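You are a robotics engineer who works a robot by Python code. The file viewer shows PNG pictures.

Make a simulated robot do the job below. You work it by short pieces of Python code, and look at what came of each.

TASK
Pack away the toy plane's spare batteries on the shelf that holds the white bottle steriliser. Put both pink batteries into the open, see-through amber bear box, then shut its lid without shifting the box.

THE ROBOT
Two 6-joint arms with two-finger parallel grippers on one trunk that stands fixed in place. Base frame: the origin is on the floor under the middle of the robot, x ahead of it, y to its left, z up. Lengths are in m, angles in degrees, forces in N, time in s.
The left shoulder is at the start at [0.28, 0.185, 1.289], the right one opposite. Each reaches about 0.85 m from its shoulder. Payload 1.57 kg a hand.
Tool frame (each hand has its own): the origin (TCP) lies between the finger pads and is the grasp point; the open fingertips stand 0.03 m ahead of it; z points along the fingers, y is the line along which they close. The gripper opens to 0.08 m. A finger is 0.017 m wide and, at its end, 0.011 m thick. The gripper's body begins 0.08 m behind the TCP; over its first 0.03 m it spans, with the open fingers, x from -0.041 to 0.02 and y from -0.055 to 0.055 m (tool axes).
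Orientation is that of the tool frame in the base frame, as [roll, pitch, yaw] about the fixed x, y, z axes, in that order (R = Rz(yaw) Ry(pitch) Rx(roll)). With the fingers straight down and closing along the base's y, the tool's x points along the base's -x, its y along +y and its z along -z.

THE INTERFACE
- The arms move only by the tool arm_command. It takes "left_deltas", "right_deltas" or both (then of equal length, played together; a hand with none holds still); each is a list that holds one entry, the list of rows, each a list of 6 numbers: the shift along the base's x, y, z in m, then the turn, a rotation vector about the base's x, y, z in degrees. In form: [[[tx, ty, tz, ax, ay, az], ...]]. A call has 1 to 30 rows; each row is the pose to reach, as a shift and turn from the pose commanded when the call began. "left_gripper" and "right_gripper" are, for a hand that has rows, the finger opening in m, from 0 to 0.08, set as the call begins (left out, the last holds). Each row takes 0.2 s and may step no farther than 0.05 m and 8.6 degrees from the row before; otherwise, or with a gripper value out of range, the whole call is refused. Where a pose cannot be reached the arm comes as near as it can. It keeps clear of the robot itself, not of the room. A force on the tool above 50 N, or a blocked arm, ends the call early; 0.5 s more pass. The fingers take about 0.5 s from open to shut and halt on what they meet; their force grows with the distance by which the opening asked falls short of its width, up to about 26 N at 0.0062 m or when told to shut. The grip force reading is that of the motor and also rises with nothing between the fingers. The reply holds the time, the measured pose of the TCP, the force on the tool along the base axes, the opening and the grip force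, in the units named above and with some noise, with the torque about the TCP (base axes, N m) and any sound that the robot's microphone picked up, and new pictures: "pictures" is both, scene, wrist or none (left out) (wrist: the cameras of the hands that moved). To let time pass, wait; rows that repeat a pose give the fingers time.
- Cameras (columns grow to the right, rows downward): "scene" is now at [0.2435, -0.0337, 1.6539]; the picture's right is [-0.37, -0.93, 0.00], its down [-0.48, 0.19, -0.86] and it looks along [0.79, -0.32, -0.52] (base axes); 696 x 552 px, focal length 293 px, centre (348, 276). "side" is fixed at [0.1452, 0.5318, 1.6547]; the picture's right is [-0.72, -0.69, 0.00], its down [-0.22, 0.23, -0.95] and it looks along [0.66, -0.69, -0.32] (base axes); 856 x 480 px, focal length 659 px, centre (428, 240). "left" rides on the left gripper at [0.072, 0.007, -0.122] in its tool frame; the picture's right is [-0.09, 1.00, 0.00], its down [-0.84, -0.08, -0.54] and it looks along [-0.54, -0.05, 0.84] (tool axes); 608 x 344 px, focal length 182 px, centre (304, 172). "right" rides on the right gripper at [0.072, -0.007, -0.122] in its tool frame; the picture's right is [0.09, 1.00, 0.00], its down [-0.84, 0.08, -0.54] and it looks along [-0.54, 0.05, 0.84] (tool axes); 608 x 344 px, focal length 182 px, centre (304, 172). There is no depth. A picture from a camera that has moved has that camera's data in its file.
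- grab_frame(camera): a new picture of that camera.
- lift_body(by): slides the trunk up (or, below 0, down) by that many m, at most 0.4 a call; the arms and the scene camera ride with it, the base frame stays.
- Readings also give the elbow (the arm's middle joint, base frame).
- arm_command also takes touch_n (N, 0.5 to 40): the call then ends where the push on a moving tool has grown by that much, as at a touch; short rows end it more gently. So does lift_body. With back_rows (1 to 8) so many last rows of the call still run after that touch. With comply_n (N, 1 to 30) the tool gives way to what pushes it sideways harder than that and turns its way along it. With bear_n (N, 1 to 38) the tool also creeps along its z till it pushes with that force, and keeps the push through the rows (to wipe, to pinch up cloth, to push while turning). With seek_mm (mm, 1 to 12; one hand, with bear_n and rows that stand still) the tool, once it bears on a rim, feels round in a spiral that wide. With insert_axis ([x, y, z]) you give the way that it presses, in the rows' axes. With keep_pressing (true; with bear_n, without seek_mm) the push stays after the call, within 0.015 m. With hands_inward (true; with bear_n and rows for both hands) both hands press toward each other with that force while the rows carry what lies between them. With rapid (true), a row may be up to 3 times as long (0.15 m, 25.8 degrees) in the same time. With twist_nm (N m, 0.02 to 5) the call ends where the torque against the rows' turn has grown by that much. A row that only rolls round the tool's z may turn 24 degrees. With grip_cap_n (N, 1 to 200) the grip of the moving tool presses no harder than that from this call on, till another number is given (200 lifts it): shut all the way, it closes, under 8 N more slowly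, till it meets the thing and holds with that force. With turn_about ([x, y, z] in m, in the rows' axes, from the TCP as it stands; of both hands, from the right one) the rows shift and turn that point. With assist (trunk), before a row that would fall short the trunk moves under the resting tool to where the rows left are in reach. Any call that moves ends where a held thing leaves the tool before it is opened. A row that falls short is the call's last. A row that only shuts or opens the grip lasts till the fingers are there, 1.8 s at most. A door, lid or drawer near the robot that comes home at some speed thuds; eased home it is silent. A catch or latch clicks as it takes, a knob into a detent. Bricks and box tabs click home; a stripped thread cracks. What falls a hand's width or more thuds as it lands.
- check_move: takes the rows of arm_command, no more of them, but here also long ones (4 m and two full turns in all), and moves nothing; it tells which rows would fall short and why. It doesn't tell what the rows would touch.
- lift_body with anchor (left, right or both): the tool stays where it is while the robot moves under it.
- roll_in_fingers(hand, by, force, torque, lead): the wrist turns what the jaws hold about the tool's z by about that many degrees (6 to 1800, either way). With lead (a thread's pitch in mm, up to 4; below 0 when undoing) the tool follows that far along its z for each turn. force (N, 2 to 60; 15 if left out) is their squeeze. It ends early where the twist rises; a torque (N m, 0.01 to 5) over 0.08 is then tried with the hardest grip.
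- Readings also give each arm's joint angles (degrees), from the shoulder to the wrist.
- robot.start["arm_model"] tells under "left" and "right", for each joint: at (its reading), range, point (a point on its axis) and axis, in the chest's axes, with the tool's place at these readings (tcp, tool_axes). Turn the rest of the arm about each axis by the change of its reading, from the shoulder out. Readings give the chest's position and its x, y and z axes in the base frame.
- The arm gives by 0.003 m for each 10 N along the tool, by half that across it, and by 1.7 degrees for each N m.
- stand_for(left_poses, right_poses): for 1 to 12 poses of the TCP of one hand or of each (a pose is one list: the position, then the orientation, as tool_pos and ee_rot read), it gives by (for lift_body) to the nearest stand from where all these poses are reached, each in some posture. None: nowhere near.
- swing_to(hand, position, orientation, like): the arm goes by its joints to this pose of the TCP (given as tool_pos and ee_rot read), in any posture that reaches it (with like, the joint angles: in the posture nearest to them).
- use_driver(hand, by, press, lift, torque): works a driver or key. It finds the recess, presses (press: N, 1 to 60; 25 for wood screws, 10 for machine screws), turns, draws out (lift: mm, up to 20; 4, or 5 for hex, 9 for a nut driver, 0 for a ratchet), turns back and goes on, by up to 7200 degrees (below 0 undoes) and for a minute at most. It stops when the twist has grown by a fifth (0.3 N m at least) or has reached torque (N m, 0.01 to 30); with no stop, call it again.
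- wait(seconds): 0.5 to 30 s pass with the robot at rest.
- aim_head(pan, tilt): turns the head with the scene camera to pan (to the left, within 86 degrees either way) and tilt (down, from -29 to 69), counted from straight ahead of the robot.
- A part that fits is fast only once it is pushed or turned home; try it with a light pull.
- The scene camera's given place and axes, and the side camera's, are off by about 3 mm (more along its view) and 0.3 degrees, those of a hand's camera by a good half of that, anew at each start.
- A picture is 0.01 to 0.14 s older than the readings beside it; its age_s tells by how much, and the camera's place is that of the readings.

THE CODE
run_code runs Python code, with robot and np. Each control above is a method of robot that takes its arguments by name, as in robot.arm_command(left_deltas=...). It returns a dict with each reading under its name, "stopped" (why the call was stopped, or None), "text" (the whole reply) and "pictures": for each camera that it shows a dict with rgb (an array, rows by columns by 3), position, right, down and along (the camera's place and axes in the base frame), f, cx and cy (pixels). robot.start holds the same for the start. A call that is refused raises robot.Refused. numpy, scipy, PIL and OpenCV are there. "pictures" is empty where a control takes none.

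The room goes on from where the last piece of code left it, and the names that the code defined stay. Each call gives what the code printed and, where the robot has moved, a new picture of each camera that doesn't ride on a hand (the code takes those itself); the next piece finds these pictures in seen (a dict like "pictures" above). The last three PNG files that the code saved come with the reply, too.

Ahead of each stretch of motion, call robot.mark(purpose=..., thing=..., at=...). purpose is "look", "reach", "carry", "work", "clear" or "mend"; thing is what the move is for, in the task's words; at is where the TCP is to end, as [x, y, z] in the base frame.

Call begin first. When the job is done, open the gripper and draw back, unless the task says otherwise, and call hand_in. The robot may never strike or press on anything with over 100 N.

Request:
begin()

```text
The code runs in /workdir/runs/start0.
clock: 0.0
left_tool_pos: [0.5712, 0.2097, 1.4668]
left_ee_rot: [180.0, 0.0, 180.0]
left_force: [-0.5, -0.2, -0.4]
left_torque: [-0.03, 0.03, -0.01]
left_width: 0.0799
left_finger_force: 0.1
left_joint angles: [5.1, -4.8, 0.0, 87.4, 0.0, 97.3, -5.1]
left_elbow: [0.289, 0.1868, 1.6183]
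right_tool_pos: [0.4482, -0.2572, 1.5423]
right_ee_rot: [179.9, 0.0, 180.0]
right_force: [-0.1, 0.0, 0.0]
right_torque: [-0.01, 0.01, 0.0]
right_width: 0.0799
right_finger_force: 0.2
right_joint angles: [23.1, -17.8, 0.0, 82.8, 0.0, 114.9, -23.1]
right_elbow: [0.2179, -0.1579, 1.6107]
trunk travel left (down, up): [-0.884, 0.106]
chest position: [0.2801, 0.0, 1.2881]
chest axes: [[1.0, 0.0, -0.0001], [0.0, 1.0, 0.0], [0.0001, 0.0, 1.0]]
head pan, tilt: [-22.0, 31.2]
at 0 s; pictures: scene, side
```

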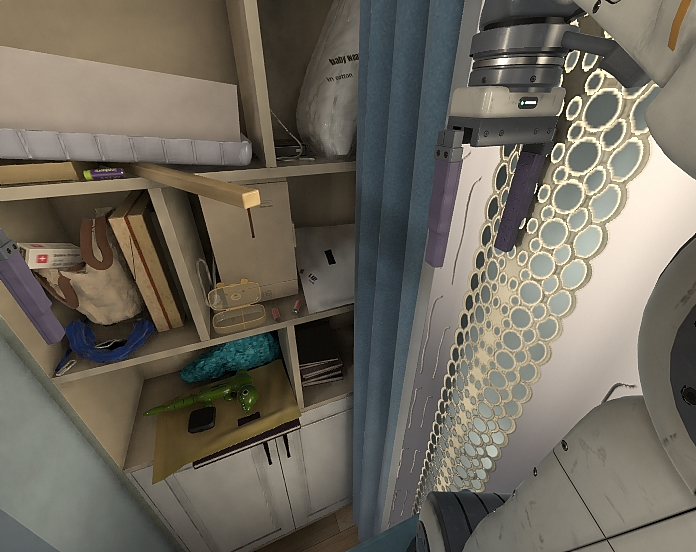

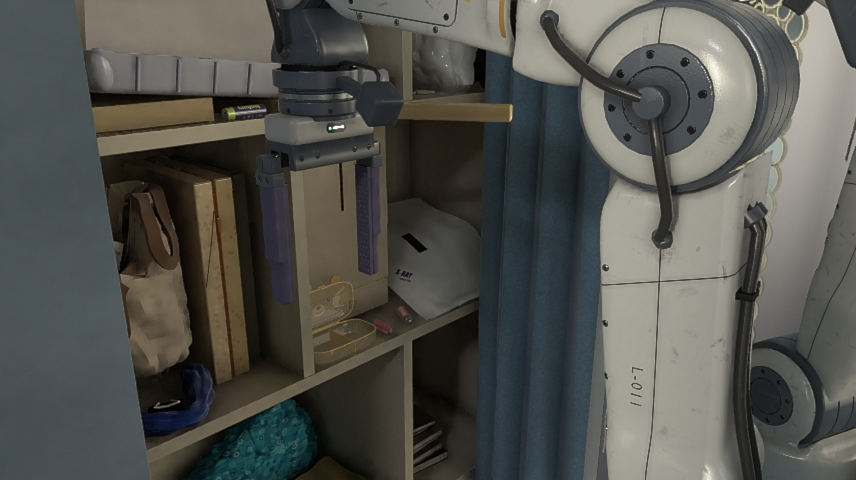

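```python
import numpy as np, cv2, json
from PIL import Image
print(robot.start.keys())
print(robot.start['text'])
print(json.dumps(robot.start['arm_model'],default=str))
P=robot.start['pictures']
for k,v in P.items():
    print(k,{a:b for a,b in v.items() if a!='rgb'}, v['rgb'].shape)
def crop(p,x0,y0,x1,y1,s,name):
    im=Image.fromarray(np.asarray(p['rgb']).astype(np.uint8)).crop((x0,y0,x1,y1)).resize((int((x1-x0)*s),int((y1-y0)*s)),Image.LANCZOS); im.save(name)
crop(P['scene'],180,240,340,360,7,'a.png')
crop(P['side'],290,250,450,380,7,'b.png')
```

```text
dict_keys(['stopped', 'text', 'clock', 'left_tool_pos', 'left_ee_rot', 'left_force', 'left_torque', 'left_width', 'left_finger_force', 'left_joint angles', 'left_elbow', 'right_tool_pos', 'right_ee_rot', 'right_force', 'right_torque', 'right_width', 'right_finger_force', 'right_joint angles', 'right_elbow', 'trunk travel left (down, up)', 'chest position', 'chest axes', 'head pan, tilt', 'pictures', 'arm_model'])
clock: 0.0
left_tool_pos: [0.5712, 0.2097, 1.4668]
left_ee_rot: [180.0, 0.0, 180.0]
left_force: [-0.5, -0.2, -0.4]
left_torque: [-0.03, 0.03, -0.01]
left_width: 0.0799
left_finger_force: 0.1
left_joint angles: [5.1, -4.8, 0.0, 87.4, 0.0, 97.3, -5.1]
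left_elbow: [0.289, 0.1868, 1.6183]
right_tool_pos: [0.4482, -0.2572, 1.5423]
right_ee_rot: [179.9, 0.0, 180.0]
right_force: [-0.1, 0.0, 0.0]
right_torque: [-0.01, 0.01, 0.0]
right_width: 0.0799
right_finger_force: 0.2
right_joint angles: [23.1, -17.8, 0.0, 82.8, 0.0, 114.9, -23.1]
right_elbow: [0.2179, -0.1579, 1.6107]
trunk travel left (down, up): [-0.884, 0.106]
chest position: [0.2801, 0.0, 1.2881]
chest axes: [[1.0, 0.0, -0.0001], [0.0, 1.0, 0.0], [0.0001, 0.0, 1.0]]
head pan, tilt: [-22.0, 31.2]
{"left": {"at": [5.13, -4.77, 0.0, 87.43, 0.0, 97.34, -5.13], "range": [[-112.0, 112.0], [-18.0, 155.0], [0.0, 0.0], [2.0, 147.0], [-164.0, 164.0], [-115.0, 115.0], [-172.0, 172.0]], "point": [[-0.0001, 0.185, -0.0999], [-0.0001, 0.185, 0.0001], [-0.0083, 0.1843, 0.0984], [0.0079, 0.1857, 0.3305], [0.0955, 0.1936, 0.3776], [0.2912, 0.2111, 0.403], [0.2912, 0.2111, 0.333]], "axis": [[-0.0001, 0.0, 1.0], [-0.0894, 0.996, 0.0], [0.0, 0.0, 0.0], [-0.0894, 0.996, 0.0], [-0.9878, -0.0886, -0.1279], [-0.0894, 0.996, 0.0001], [-0.0001, -0.0001, 1.0]], "slides": [false, false, false, false, false, false, false], "tcp": [0.2913, 0.2112, 0.178], "tool_axes": [[-1.0, 0.0, -0.0001], [0.0, 1.0, 0.0001], [0.0001, 0.0001, -1.0]]}, "right": {"at": [23.13, -17.76, 0.0, 82.83, -0.01, 114.92, -23.13], "range": [[-112.0, 112.0], [-18.0, 155.0], [0.0, 0.0], [2.0, 147.0], [-164.0, 164.0], [-115.0, 115.0], [-172.0, 172.0]], "point": [[-0.0001, -0.185, -0.0999], [-0.0001, -0.185, 0.0001], [-0.0277, -0.1732, 0.094], [-0.0612, -0.1589, 0.3239], [0.0028, -0.1862, 0.3954], [0.1681, -0.2568, 0.4789], [0.1681, -0.2569, 0.4089]], "axis": [[0.0001, 0.0, -1.0], [0.3929, 0.9196, 0.0], [0.0, 0.0, 0.0], [0.3929, 0.9196, 0.0], [0.8339, -0.3563, 0.4215], [0.3929, 0.9196, -0.0001], [0.0001, -0.0001, -1.0]], "slides":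 [false, false, false, false, false, false, false], "tcp": [0.1681, -0.2569, 0.2539], "tool_axes": [[-1.0, 0.0001, -0.0001], [0.0001, 1.0, -0.0001], [0.0001, -0.0001, -1.0]]}}
scene {'position': array([ 0.2435, -0.0337,  1.6539]), 'right': array([-0.3742, -0.9273,  0.    ]), 'down': array([-0.4802,  0.1938, -0.8555]), 'along': array([ 0.7933, -0.3202, -0.5178]), 'f': 293.0, 'cx': 348.0, 'cy': 276.0, 'age_s': 0.052} (552, 696, 3)
right {'position': array([ 0.3766, -0.2635,  1.6666]), 'right': array([-9.310e-02,  9.957e-01,  7.000e-04]), 'down': array([0.8364, 0.0778, 0.5425]), 'along': array([ 0.5401,  0.0511, -0.8401]), 'f': 182.1, 'cx': 304.0, 'cy': 172.0, 'age_s': 0.051} (344, 608, 3)
left {'position': array([0.4992, 0.218 , 1.5868]), 'right': array([ 9.270e-02,  9.956e-01, -8.000e-04]), 'down': array([ 0.8378, -0.0775,  0.5405]), 'along': array([ 0.5381, -0.0508, -0.8414]), 'f': 182.1, 'cx': 304.0, 'cy': 172.0, 'age_s': 0.03} (344, 608, 3)
side {'position': array([0.1452, 0.5318, 1.6547]), 'right': array([-0.7227, -0.6911,  0.    ]), 'down': array([-0.2197,  0.2297, -0.9481]), 'along': array([ 0.6553, -0.6852, -0.3178]), 'f': 659.4, 'cx': 428.0, 'cy': 240.0, 'age_s': 0.06} (480, 856, 3)
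at 0 s; pictures: a.png, b.png
```

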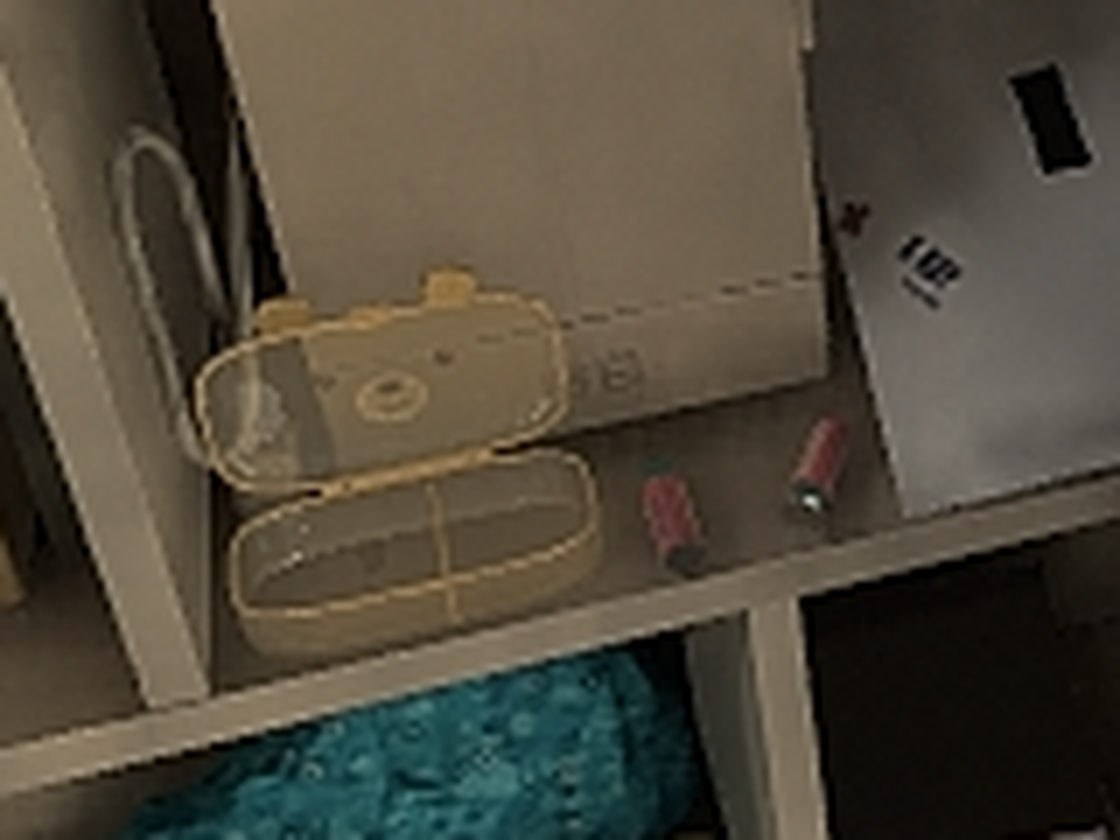

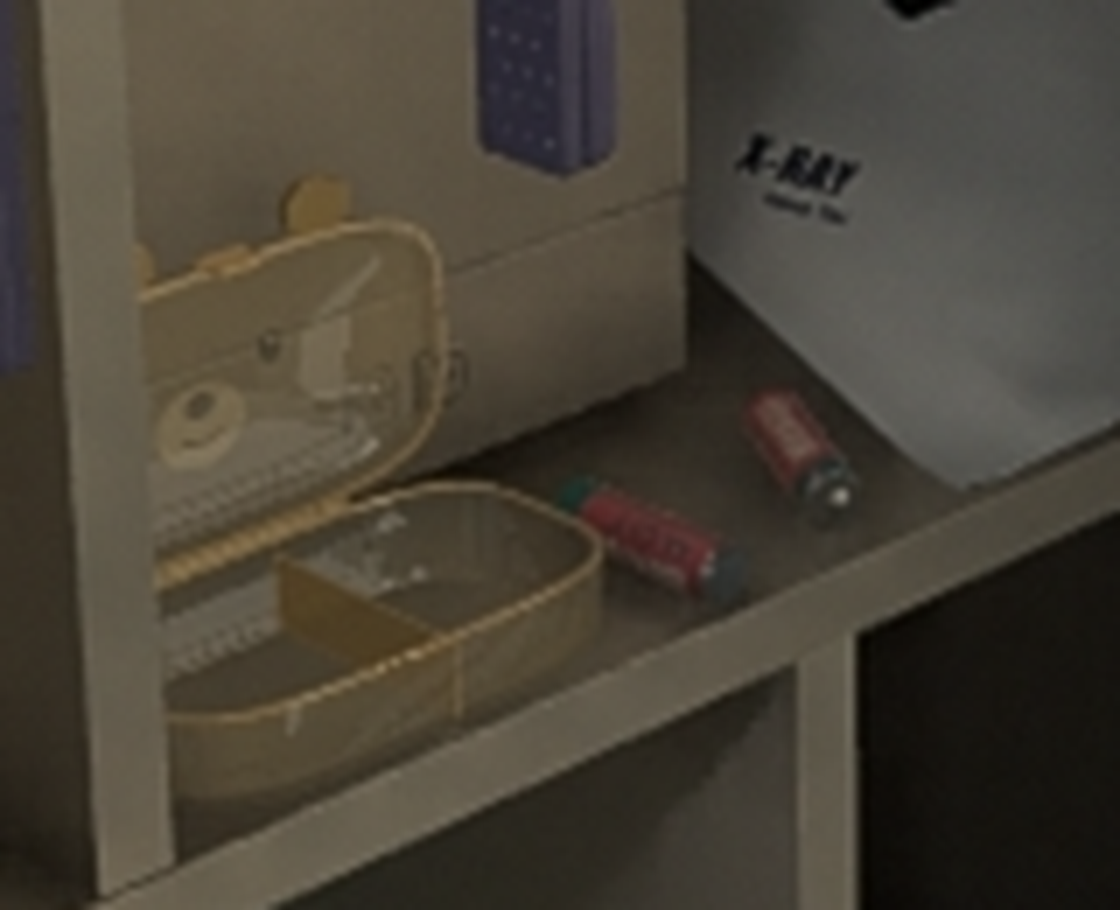

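```python
def ray(p,u,v):
    d=np.array(p['along'])+np.array(p['right'])*(u-p['cx'])/p['f']+np.array(p['down'])*(v-p['cy'])/p['f']
    return np.array(p['position'],float), d/np.linalg.norm(d)
def tri(obs):
    A=np.zeros((3,3));b=np.zeros(3)
    for p,u,v in obs:
        o,d=ray(p,u,v);M=np.eye(3)-np.outer(d,d);A+=M;b+=M@o
    X=np.linalg.solve(A,b)
    res=[np.linalg.norm(np.cross(X-ray(p,u,v)[0],ray(p,u,v)[1])) for p,u,v in obs]
    return X.round(4),np.round(res,4)
def proj(p,X):
    d=np.array(X,float)-np.array(p['position']);z=d@np.array(p['along'])
    return np.array([p['cx']+p['f']*(d@np.array(p['right']))/z,p['cy']+p['f']*(d@np.array(p['down']))/z])
def onz(p,u,v,z):
    o,d=ray(p,u,v);return (o+d*(z-o[2])/d[2]).round(4)
def onx(p,u,v,x):
    o,d=ray(p,u,v);return (o+d*(x-o[0])/d[0]).round(4)
S,D=P['scene'],P['side']
def a(u,v): return (S,180+u/7,240+v/7)
def b(u,v): return (D,290+u/7,250+v/7)
pts={'bat1 front':(a(690,562),b(725,578)),'bat1 back':(a(657,468),b(575,492)),'bat2 front':(a(811,502),b(838,494)),'bat2 back':(a(832,425),b(765,405)),
'ear R':(a(450,285),b(317,203)),'tab':(a(370,320),b(228,261)),'div front top':(a(449,580),b(453,640)),'div back top':(a(432,485),b(280,560)),'div front bot':(a(455,622),b(459,716)),
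'ster corner':(a(829,375),b(686,368)),'post bottom R':(a(207,695),b(175,862)),'post bottom L':(a(147,708),b(100,895)),'xray corner':(a(903,517),b(960,490)),'nose':(a(390,390),b(200,405)),'eyeR':(a(445,356),b(269,347))}
for k,o in pts.items(): print(k,*tri(o))
crop(P['left'],0,0,608,344,2,'a.png');crop(P['right'],0,0,608,344,2,'b.png');crop(S,0,100,400,420,3,'c.png')
```

```text
bat1 front [ 0.8051 -0.0831  1.2051] [0.0002 0.0002]
bat1 back [ 0.8518 -0.0811  1.2116] [0.0006 0.0006]
bat2 front [ 0.817  -0.1281  1.2071] [0.0013 0.0013]
bat2 back [ 0.8576 -0.1454  1.2094] [0.0002 0.0002]
ear R [ 0.868  -0.0261  1.2919] [0.0004 0.0004]
tab [8.6410e-01 3.0000e-04 1.2873e+00] [0.0001 0.0001]
div front top [ 0.8064 -0.0076  1.2189] [0.0008 0.0008]
div back top [ 0.8617 -0.0068  1.2183] [0.0007 0.0007]
div front bot [ 0.8043 -0.0065  1.2029] [0.001 0.001]
ster corner [ 0.8932 -0.1529  1.2061] [0.0009 0.0009]
post bottom R [0.7995 0.0688 1.2021] [0.0007 0.0007]
post bottom L [0.8001 0.0861 1.2021] [0.0008 0.0008]
xray corner [ 0.8067 -0.1576  1.2004] [0.0004 0.0004]
nose [8.7700e-01 1.0000e-04 1.2508e+00] [0. 0.]
eyeR [ 0.8787 -0.0196  1.2581] [0.0007 0.0007]
at 0 s; pictures: a.png, b.png, c.png
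```

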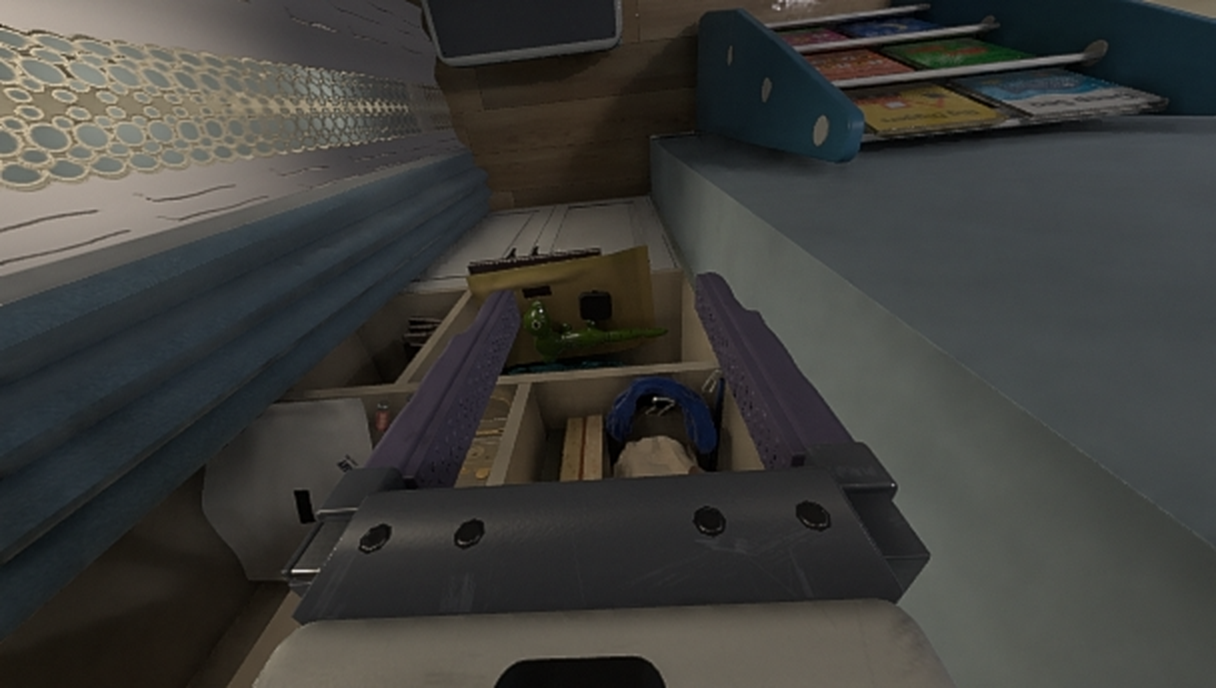

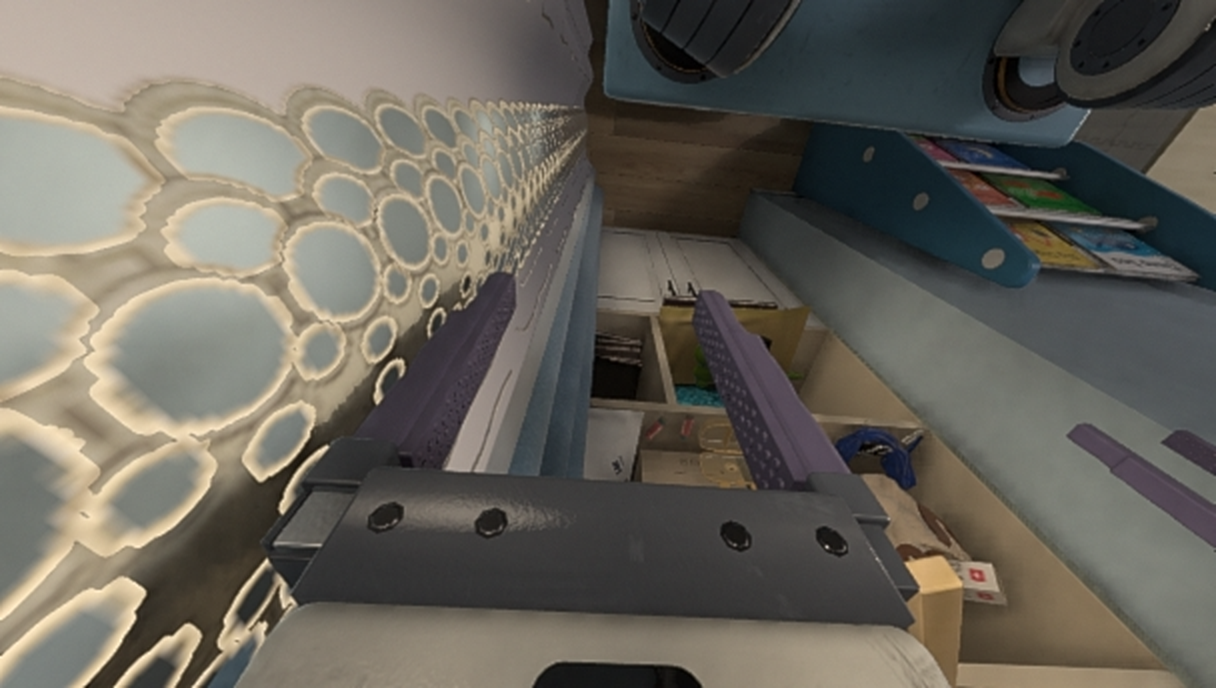

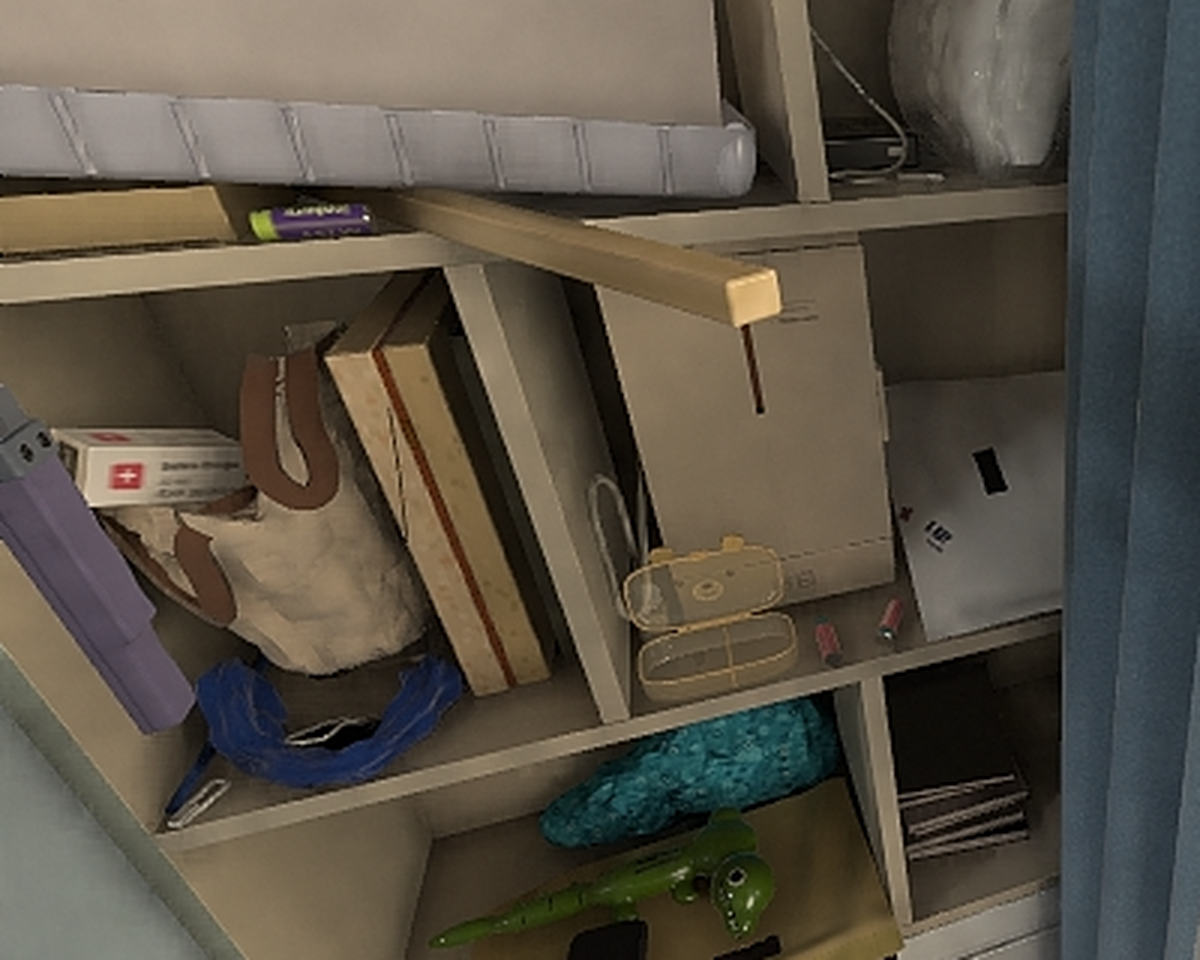

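```python
def avg(cam,n=8):
    acc=None
    for i in range(n):
        r=robot.grab_frame(camera=cam)
        p=r['pictures'][cam]
        acc=p['rgb'].astype(float) if acc is None else acc+p['rgb']
    q=dict(p);q['rgb']=(acc/n);return q
def crop(p,x0,y0,x1,y1,s,name,gain=1.0,gamma=1.0,marks=None):
    arr=np.asarray(p['rgb'],np.float32)[y0:y1,x0:x1]
    arr=cv2.resize(arr,None,fx=s,fy=s,interpolation=cv2.INTER_CUBIC)
    arr=(255*np.clip(arr*gain/255,0,1)**gamma).astype(np.uint8).copy()
    if marks is not None:
        for X in marks:
            u,v=proj(p,X); cv2.circle(arr,(int(round((u-x0)*s)),int(round((v-y0)*s))),2,(0,255,0),-1)
    Image.fromarray(arr).save(name)
S=avg('scene');D=avg('side');L0=avg('left');R0=avg('right')
print(S['position'],D['position'])
crop(D,200,40,560,260,3,'a.png',1.5)
crop(S,195,265,315,345,10,'b.png',1.6)
crop(D,300,265,430,375,9,'c.png',1.8)
```

```text
[ 0.2435 -0.0337  1.6539] [0.1452 0.5318 1.6547]
at 0 s; pictures: a.png, b.png, c.png
```

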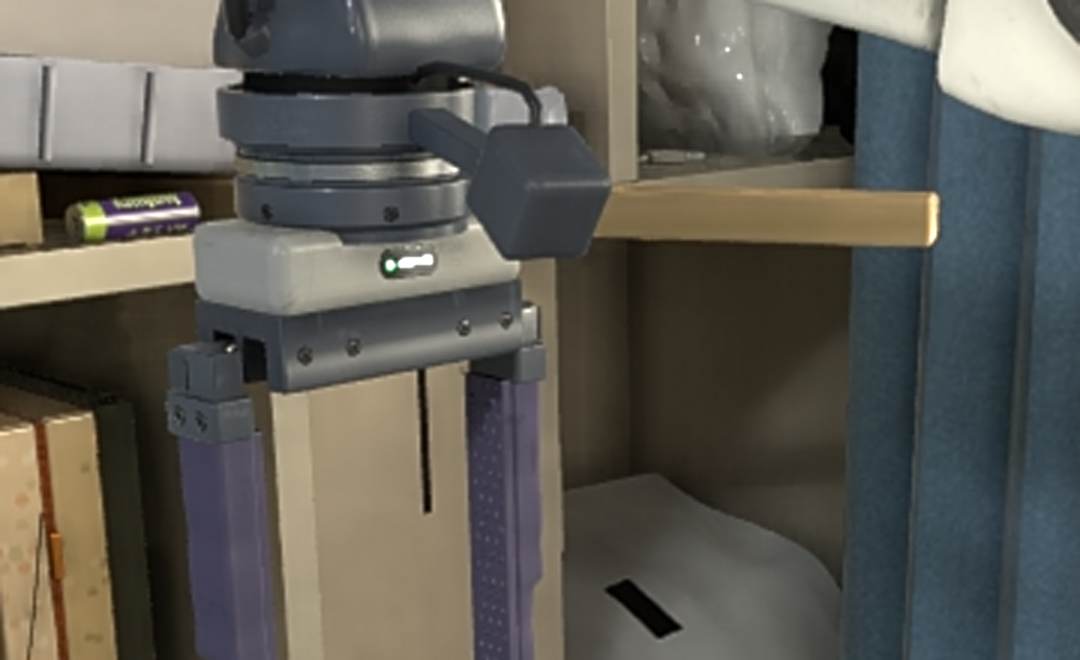

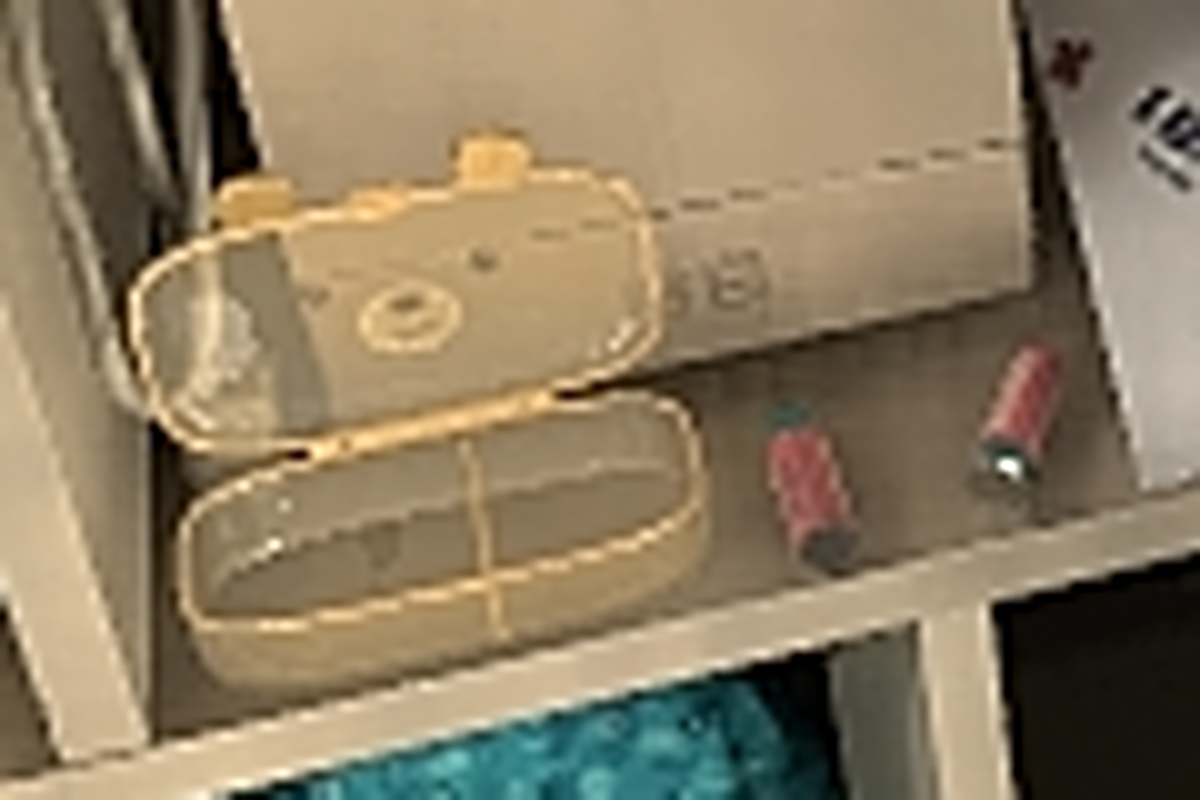

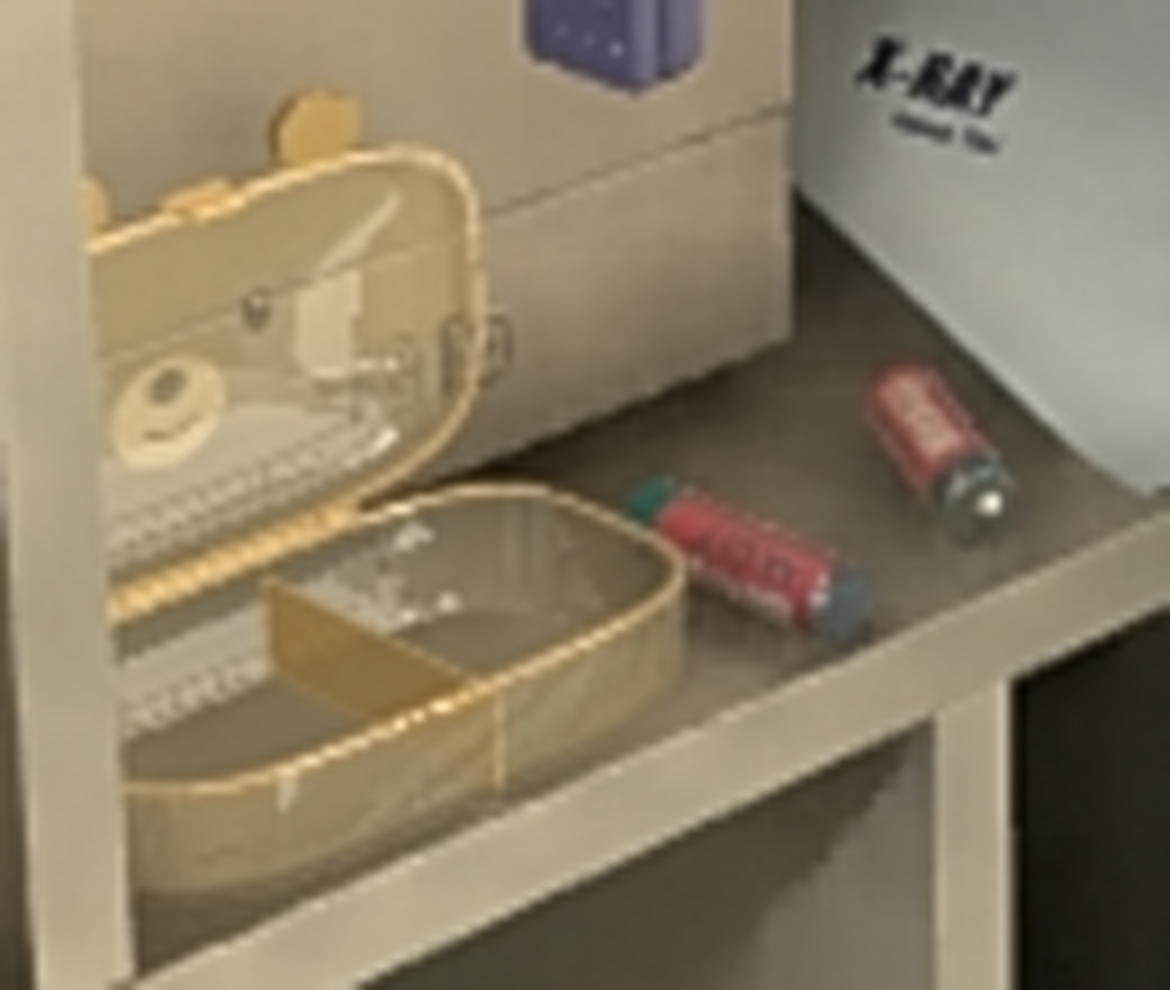

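```python
def s3(u,v): return (S,u/3,100+v/3)
def d3(u,v): return (D,200+u/3,40+v/3)
print('stick end top', tri([s3(752,272),d3(936,193)]))
print('stick end bot', tri([s3(757,322),d3(935,246)]))
print('purple bat',tri([s3(262,225),d3(88,222)]))
print('upper post bot R',tri([s3(830,202),d3(638,180)]))
print('slot bottom',tri([s3(760,412),d3(428,512)]))
for nm,(u,v) in {'upper shelf under edge at post':(485,264),'upper shelf under right':(1060,213),'upper shelf top right':(1060,183),'upper top':(420,233)}.items():
    print(nm,onx(*s3(u,v),0.80))
print('stick on shelf',onz(*s3(440,238),1.535),onz(*s3(570,217),1.55))
def s10(u,v): return (S,195+u/10,265+v/10)
def d9(u,v): return (D,300+u/9,265+v/9)
for z in (1.22,1.224):
  print(z)
  for u,v in [(183,540),(215,492),(300,462),(560,403),(640,393),(690,425),(698,490),(660,530),(490,580),(280,625),(200,618)]: print(onz(*s10(u,v),z),end=' ')
  print()
  for u,v in [(360,515),(500,488),(600,515),(680,565),(640,612),(495,685),(290,770),(140,787)]: print(onz(*d9(u,v),z),end=' ')
  print()
print('hinge R end',tri([s10(555,400),d9(350,513)]))
print('ear R top',tri([s10(492,135),d9(320,90)]))
print('ear R c',tri([s10(493,160),d9(315,130)]))
print('tab',tri([s10(378,202),d9(200,200)]))
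# curtain edge (vertical lines): intersect in xy
def xyline(p,u,v):
    o,d=ray(p,u,v);return o[:2],d[:2]/np.linalg.norm(d[:2])
print(xyline(S,356,200),xyline(D,482,200),xyline(R0,590/2,400/2),xyline(L0,285/2,395/2))
print('curtain near', xyline(S,455,130),xyline(R0,510/2,470/2),xyline(L0,0,310/2))
print('left wall', xyline(D,105,200),xyline(S,60,380),xyline(L0,700/2,190/2),xyline(L0,1200/2,520/2),xyline(R0,1216/2,460/2))
```

```text
stick end top (array([ 0.581 , -0.0556,  1.5675]), array([0.0007, 0.0007]))
stick end bot (array([ 0.5797, -0.0543,  1.549 ]), array([0.0011, 0.0011]))
purple bat (array([0.8045, 0.1565, 1.5567]), array([0.0004, 0.0004]))
upper post bot R (array([ 0.7984, -0.1206,  1.549 ]), array([0.0002, 0.0002]))
slot bottom (array([ 0.892 , -0.0644,  1.3843]), array([0.0009, 0.0009]))
upper shelf under edge at post [0.8    0.0663 1.5304]
upper shelf under right [ 0.8    -0.2697  1.5313]
upper shelf top right [ 0.8    -0.2695  1.55  ]
upper top [0.8    0.0908 1.5487]
stick on shelf [0.8537 0.094  1.535 ] [0.8062 0.02   1.55  ]
1.22
[0.847 0.057 1.22 ] [0.8631 0.0499 1.22  ] [0.8677 0.0309 1.22  ] [ 0.8686 -0.0293  1.22  ] [ 0.8654 -0.048   1.22  ] [ 0.8476 -0.0576  1.22  ] [ 0.8213 -0.0556  1.22  ] [ 0.8096 -0.0453  1.22  ] [ 0.8059 -0.0072  1.22  ] [0.8075 0.0374 1.22  ] [0.8166 0.0538 1.22  ] 
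[ 0.8674 -0.0308  1.22  ] [ 0.8584 -0.0539  1.22  ] [ 0.8382 -0.0587  1.22  ] [ 0.8144 -0.0553  1.22  ] [ 0.8063 -0.0393  1.22  ] [ 0.8037 -0.0064  1.22  ] [0.8048 0.0337 1.22  ] [0.8171 0.0529 1.22  ] 
1.224
[0.8415 0.0562 1.224 ] [0.8574 0.0491 1.224 ] [0.8619 0.0303 1.224 ] [ 0.8628 -0.0293  1.224 ] [ 0.8597 -0.0479  1.224 ] [ 0.842  -0.0573  1.224 ] [ 0.816  -0.0554  1.224 ] [ 0.8044 -0.0452  1.224 ] [ 0.8008 -0.0074  1.224 ] [0.8023 0.0367 1.224 ] [0.8114 0.053  1.224 ] 
[ 0.8607 -0.0256  1.224 ] [ 0.8519 -0.0485  1.224 ] [ 0.8318 -0.0532  1.224 ] [ 0.8082 -0.0499  1.224 ] [ 0.8002 -0.034   1.224 ] [ 0.7976 -0.0015  1.224 ] [0.7987 0.0383 1.224 ] [0.8109 0.0573 1.224 ] 
hinge R end (array([ 0.8671, -0.0283,  1.2217]), array([0.0004, 0.0004]))
ear R top (array([ 0.8679, -0.027 ,  1.2979]), array([0.0003, 0.0003]))
ear R c (array([ 0.8685, -0.026 ,  1.2909]), array([0.0003, 0.0003]))
tab (array([8.6530e-01, 2.0000e-04, 1.2875e+00]), array([0.0004, 0.0004]))
(array([ 0.2435, -0.0337]), array([ 0.91664054, -0.39971254])) (array([0.1452, 0.5318]), array([ 0.62774239, -0.77842115])) (array([ 0.3766, -0.2635]), array([0.99978845, 0.02056839])) (array([0.4992, 0.218 ]), array([ 0.51876886, -0.85491454]))
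curtain near (array([ 0.2435, -0.0337]), array([ 0.76451469, -0.64460631])) (array([ 0.3766, -0.2635]), array([ 0.97618283, -0.21694951])) (array([0.4992, 0.218 ]), array([ 0.17610119, -0.98437207]))
left wall (array([0.1452, 0.5318]), array([ 0.94308399, -0.33255465])) (array([ 0.2435, -0.0337]), array([0.83219776, 0.55447893])) (array([0.4992, 0.218 ]), array([0.66388236, 0.74783703])) (array([0.4992, 0.218 ]), array([0.58149798, 0.81354785])) (array([ 0.3766, -0.2635]), array([0.35078509, 0.93645599]))
at 0 s; pictures: none, as the robot has not moved
```

```python
from scipy.spatial.transform import Rotation as Rot
def Rrpy(r): return Rot.from_euler('xyz',r,degrees=True).as_matrix()
st=robot.start
def fingerpts(pos,R,w):
    out=[]
    for s in (1,-1):
        for x in (-0.0085,0.0085):
            for y in (w/2,w/2+0.011):
                for z in (0.03,0.0,-0.03):
                    out.append(np.array(pos)+R@np.array([x,s*y,z]))
    return out
crop(D,245,160,395,315,7,'a.png',2.0,marks=fingerpts(st['left_tool_pos'],Rrpy(st['left_ee_rot']),0.08))
crop(S,410,120,560,280,7,'b.png',1.3,marks=fingerpts(st['right_tool_pos'],Rrpy(st['right_ee_rot']),0.08))
crop(R0,290,190,390,250,11,'c.png',1.5)
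print('blue rack dot',tri([(L0,820/2,130/2),(R0,993/2,258/2)]))
print('ster left edge',onx(*s10(262,175),0.892),onx(*s3(597,287),0.892),'top',onx(*s3(860,243),0.892))
```

```text
blue rack dot (array([0.5537, 0.5273, 0.9619]), array([0.0008, 0.0008]))
ster left edge [0.892  0.0249 1.2854] [0.892  0.0234 1.4892] top [ 0.892  -0.153   1.5021]
at 0 s; pictures: a.png, b.png, c.png
```

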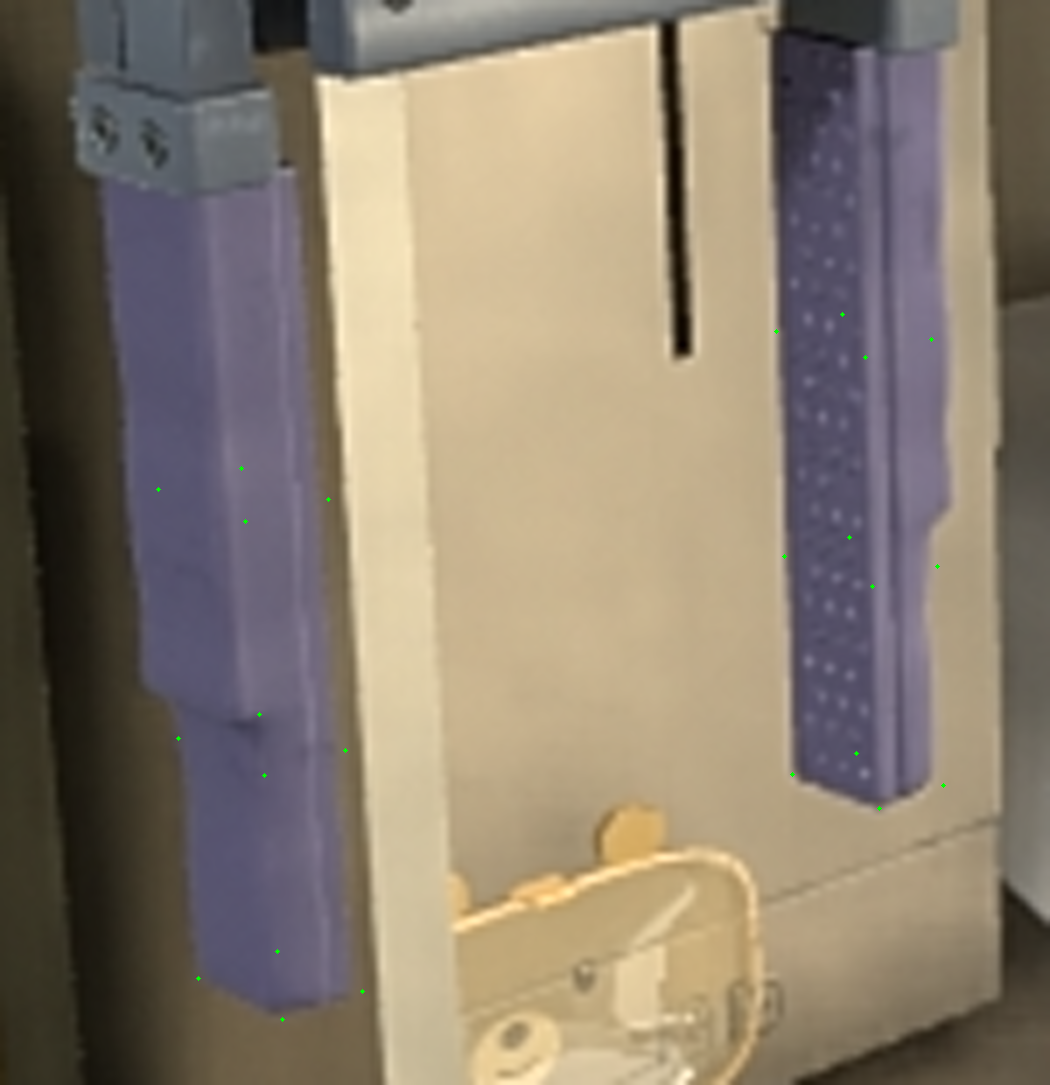

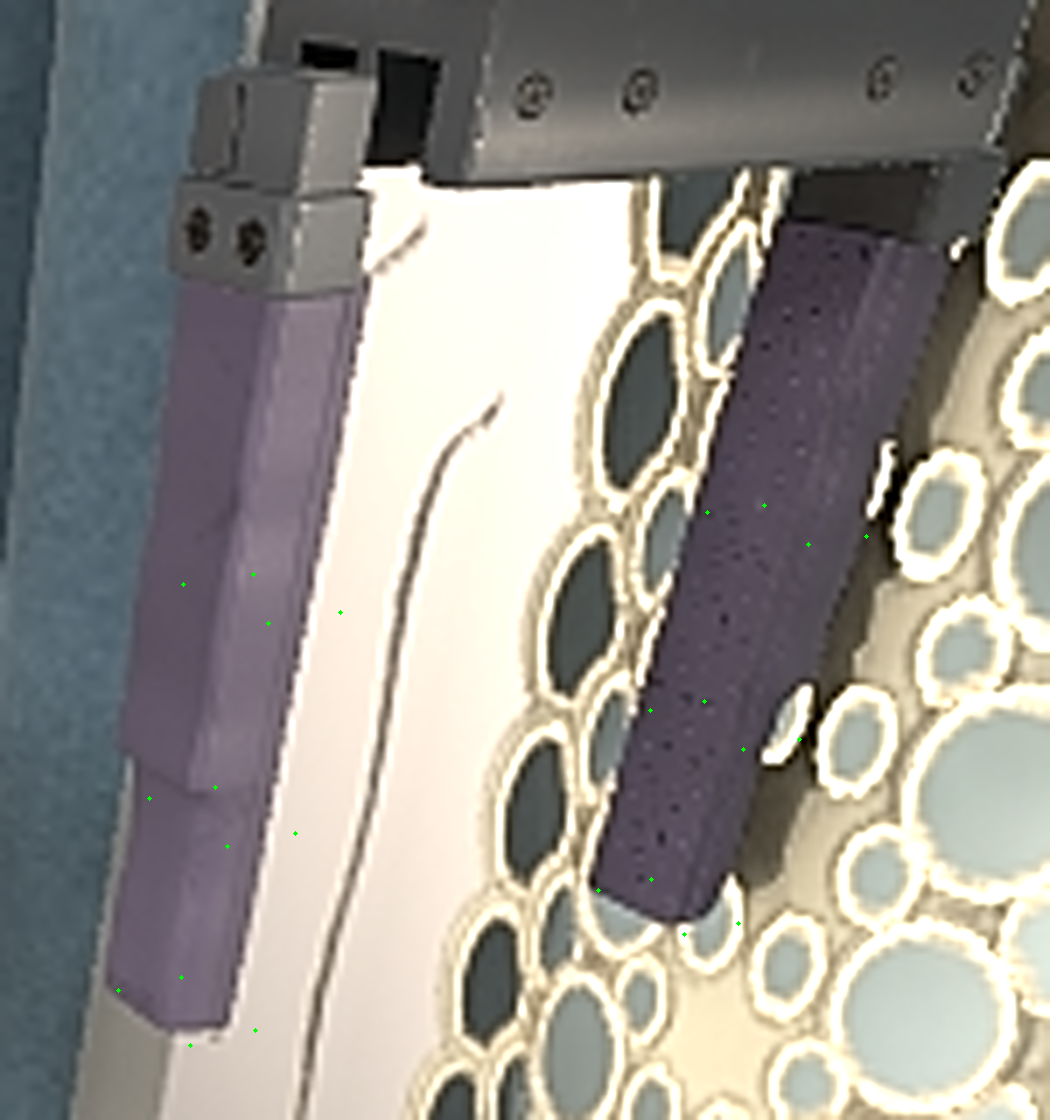

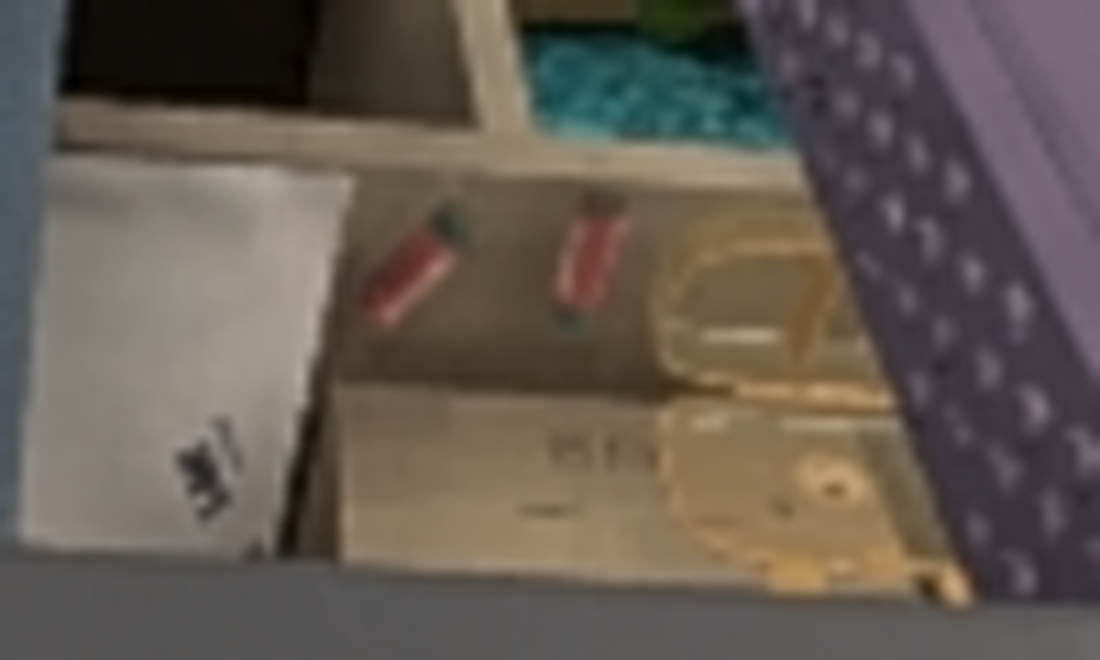

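```python
from scipy.optimize import least_squares
AM=st['arm_model']
def fk(side,q,chest):
    m=AM[side];R=np.eye(3);t=np.zeros(3);pts=[]
    for i in range(7):
        p=np.array(m['point'][i]);ax=np.array(m['axis'][i])
        pts.append(R@p+t+chest)
        if np.linalg.norm(ax)>0.5:
            Ri=Rot.from_rotvec(ax/np.linalg.norm(ax)*np.radians(q[i]-m['at'][i])).as_matrix()
            t=R@(p-Ri@p)+t;R=R@Ri
    return R@np.array(m['tcp'])+t+chest,R@np.array(m['tool_axes']).T,np.array(pts)
def ik(side,pos,R,chest,q0):
    idx=[0,1,3,4,5,6];rg=np.array(AM[side]['range'])[idx]
    def full(x):
        q=np.zeros(7);q[idx]=x;return q
    def f(x):
        p,Rr,_=fk(side,full(x),chest)
        return np.r_[(p-pos)*1000,np.degrees(Rot.from_matrix(Rr@R.T).as_rotvec())*3]
    r=least_squares(f,np.clip(np.array(q0)[idx],rg[:,0]+1e-3,rg[:,1]-1e-3),bounds=(rg[:,0],rg[:,1]))
    return full(r.x),np.linalg.norm(r.fun)
RD=np.diag([-1.,1,-1])
def ori(tilt,yaw): return Rot.from_euler('z',yaw,degrees=True).as_matrix()@Rot.from_euler('y',-tilt,degrees=True).as_matrix()@RD
stick=np.linspace([0.58,-0.055,1.558],[0.82,0.06,1.558],40)
def clear(side,q,chest):
    p,R,pts=fk(side,q,chest)
    L=np.vstack([np.linspace(pts[1],pts[3],15),np.linspace(pts[3],pts[4],8),np.linspace(pts[4],pts[5],15),np.linspace(pts[5],p-0.09*R[:,2],10)])
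    return np.min(np.linalg.norm(L[:,None]-stick[None],axis=2))-0.012,pts
for dz in (0,-0.07,-0.10,-0.13,-0.16):
  ch=np.array([0.2801,0,1.2881+dz])
  for nm,tip,tilt,yaw in [('b1',[0.83,-0.082,1.205],30,0),('b2',[0.838,-0.137,1.205],30,-23),('boxL',[0.835,0.022,1.245],30,0),('boxR',[0.835,-0.03,1.245],30,0),('ear',[0.881,0.0,1.31],30,0),('ear',[0.881,0.0,1.31],45,0),('ear2',[0.83,0.0,1.29],45,0)]:
    R=ori(tilt,yaw);q,e=ik('right',np.array(tip)-0.03*R[:,2],R,ch,[0,30,0,60,0,60,0])
    c,pts=clear('right',q,ch)
    print(dz,nm,tilt,q.round(0),round(e,1),'clr %.3f'%c,pts[3].round(3),pts[5].round(3))
```

```text
0 b1 30 [-14.  26.   0.  99. -16.  26.  26.] 0.0 clr 0.057 [ 0.452 -0.143  1.567] [ 0.702 -0.082  1.426]
0 b2 30 [-13.  29.   0.  95. -31.  35.  58.] 0.0 clr 0.060 [ 0.465 -0.144  1.559] [ 0.721 -0.087  1.426]
0 boxL 30 [-26.  30.   0.  85. -20.  40.  38.] 0.0 clr 0.014 [ 0.456 -0.1    1.555] [0.707 0.022 1.466]
0 boxR 30 [-20.  27.   0.  90. -17.  36.  31.] 0.0 clr 0.019 [ 0.448 -0.124  1.566] [ 0.707 -0.03   1.466]
0 ear 30 [-21.  34.   0.  64. -13.  54.  26.] 0.0 clr -0.000 [ 0.48  -0.107  1.539] [0.753 0.    1.531]
0 ear 45 [-24.  26.   0.  86. -35.  30.  48.] 0.0 clr 0.002 [ 0.441 -0.114  1.568] [0.701 0.    1.49 ]
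0 ear2 45 [-27.  20.   0. 101. -47.  26.  64.] 0.0 clr 0.025 [ 0.408 -0.121  1.586] [ 0.65 -0.    1.47]
-0.07 b1 30 [-14.  22.   0.  92. -11.  37.  21.] 0.0 clr 0.082 [ 0.429 -0.149  1.511] [ 0.702 -0.082  1.426]
-0.07 b2 30 [-13.  24.   0.  88. -24.  45.  49.] 0.0 clr 0.084 [ 0.444 -0.149  1.503] [ 0.721 -0.087  1.426]
-0.07 boxL 30 [-26.  27.   0.  75. -16.  51.  33.] 0.0 clr 0.048 [ 0.444 -0.105  1.494] [0.707 0.022 1.466]
-0.07 boxR 30 [-20.  24.   0.  81. -13.  48.  27.] 0.0 clr 0.048 [ 0.434 -0.129  1.505] [ 0.707 -0.03   1.466]
-0.07 ear 30 [-21.  36.   0.  47. -11.  69.  23.] 0.0 clr 0.025 [ 0.488 -0.104  1.462] [0.753 0.    1.531]
-0.07 ear 45 [-24.  24.   0.  76. -26.  41.  37.] 0.0 clr 0.033 [ 0.432 -0.118  1.504] [0.701 0.    1.49 ]
-0.07 ear2 45 [-27.  16.   0.  92. -33.  35.  48.] 0.0 clr 0.048 [ 0.392 -0.129  1.524] [0.65 0.   1.47]
-0.1 b1 30 [-14.  20.   0.  88. -10.  43.  19.] 0.0 clr 0.094 [ 0.423 -0.15   1.484] [ 0.702 -0.082  1.426]
-0.1 b2 30 [-13.  23.   0.  84. -22.  50.  46.] 0.0 clr 0.096 [ 0.438 -0.15   1.476] [ 0.721 -0.087  1.426]
-0.1 boxL 30 [-26.  27.   0.  70. -15.  57.  31.] 0.0 clr 0.064 [ 0.443 -0.106  1.465] [0.707 0.022 1.466]
-0.1 boxR 30 [-20.  23.   0.  76. -12.  53.  25.] 0.0 clr 0.062 [ 0.432 -0.13   1.477] [ 0.707 -0.03   1.466]
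-0.1 ear 30 [-21.  40.   0.  35. -11.  77.  21.] 0.0 clr 0.025 [ 0.501 -0.099  1.419] [0.753 0.    1.531]
-0.1 ear 45 [-24.  24.   0.  70. -23.  46.  34.] 0.0 clr 0.047 [ 0.432 -0.118  1.474] [0.701 0.    1.49 ]
-0.1 ear2 45 [-27.  15.   0.  87. -29.  40.  43.] 0.0 clr 0.058 [ 0.388 -0.131  1.496] [0.65 0.   1.47]
-0.13 b1 30 [-14.  19.   0.  83.  -9.  48.  18.] 0.0 clr 0.105 [ 0.419 -0.151  1.456] [ 0.702 -0.082  1.426]
-0.13 b2 30 [-13.  23.   0.  79. -21.  55.  44.] 0.0 clr 0.109 [ 0.435 -0.151  1.448] [ 0.721 -0.087  1.426]
-0.13 boxL 30 [-26.  27.   0.  63. -14.  63.  29.] 0.0 clr 0.080 [ 0.445 -0.105  1.433] [0.707 0.022 1.466]
-0.13 boxR 30 [-20.  23.   0.  70. -11.  59.  23.] 0.0 clr 0.075 [ 0.432 -0.13   1.446] [ 0.707 -0.03   1.466]
-0.13 ear 30 [-21.  48.   0.  13. -11.  90.  19.] 3.8 clr 0.027 [ 0.528 -0.088  1.354] [ 0.749 -0.002  1.528]
-0.13 ear 45 [-24.  25.   0.  63. -21.  52.  31.] 0.0 clr 0.056 [ 0.436 -0.117  1.442] [0.701 0.    1.49 ]
-0.13 ear2 45 [-27.  15.   0.  81. -26.  45.  39.] 0.0 clr 0.068 [ 0.387 -0.131  1.466] [0.65 0.   1.47]
-0.16 b1 30 [-14.  19.   0.  78.  -8.  54.  17.] 0.0 clr 0.117 [ 0.417 -0.152  1.427] [ 0.702 -0.082  1.426]
-0.16 b2 30 [-13.  22.   0.  73. -19.  61.  42.] 0.0 clr 0.122 [ 0.434 -0.151  1.419] [ 0.721 -0.087  1.426]
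-0.16 boxL 30 [-26.  29.   0.  55. -13.  69.  28.] 0.0 clr 0.081 [ 0.45  -0.103  1.399] [0.707 0.022 1.466]
-0.16 boxR 30 [-20.  24.   0.  63. -11.  65.  22.] 0.0 clr 0.086 [ 0.436 -0.129  1.414] [ 0.707 -0.03   1.466]
-0.16 ear 30 [-21.  45.   0.  13. -11.  89.  18.] 14.9 clr 0.035 [ 0.521 -0.091  1.334] [ 0.734 -0.007  1.517]
-0.16 ear 45 [-24.  26.   0.  54. -19.  59.  28.] 0.0 clr 0.056 [ 0.443 -0.113  1.407] [0.701 0.    1.49 ]
-0.16 ear2 45 [-27.  15.   0.  75. -24.  51.  35.] 0.0 clr 0.077 [ 0.389 -0.13   1.435] [0.65 0.   1.47]
at 0 s; pictures: none, as the robot has not moved
```

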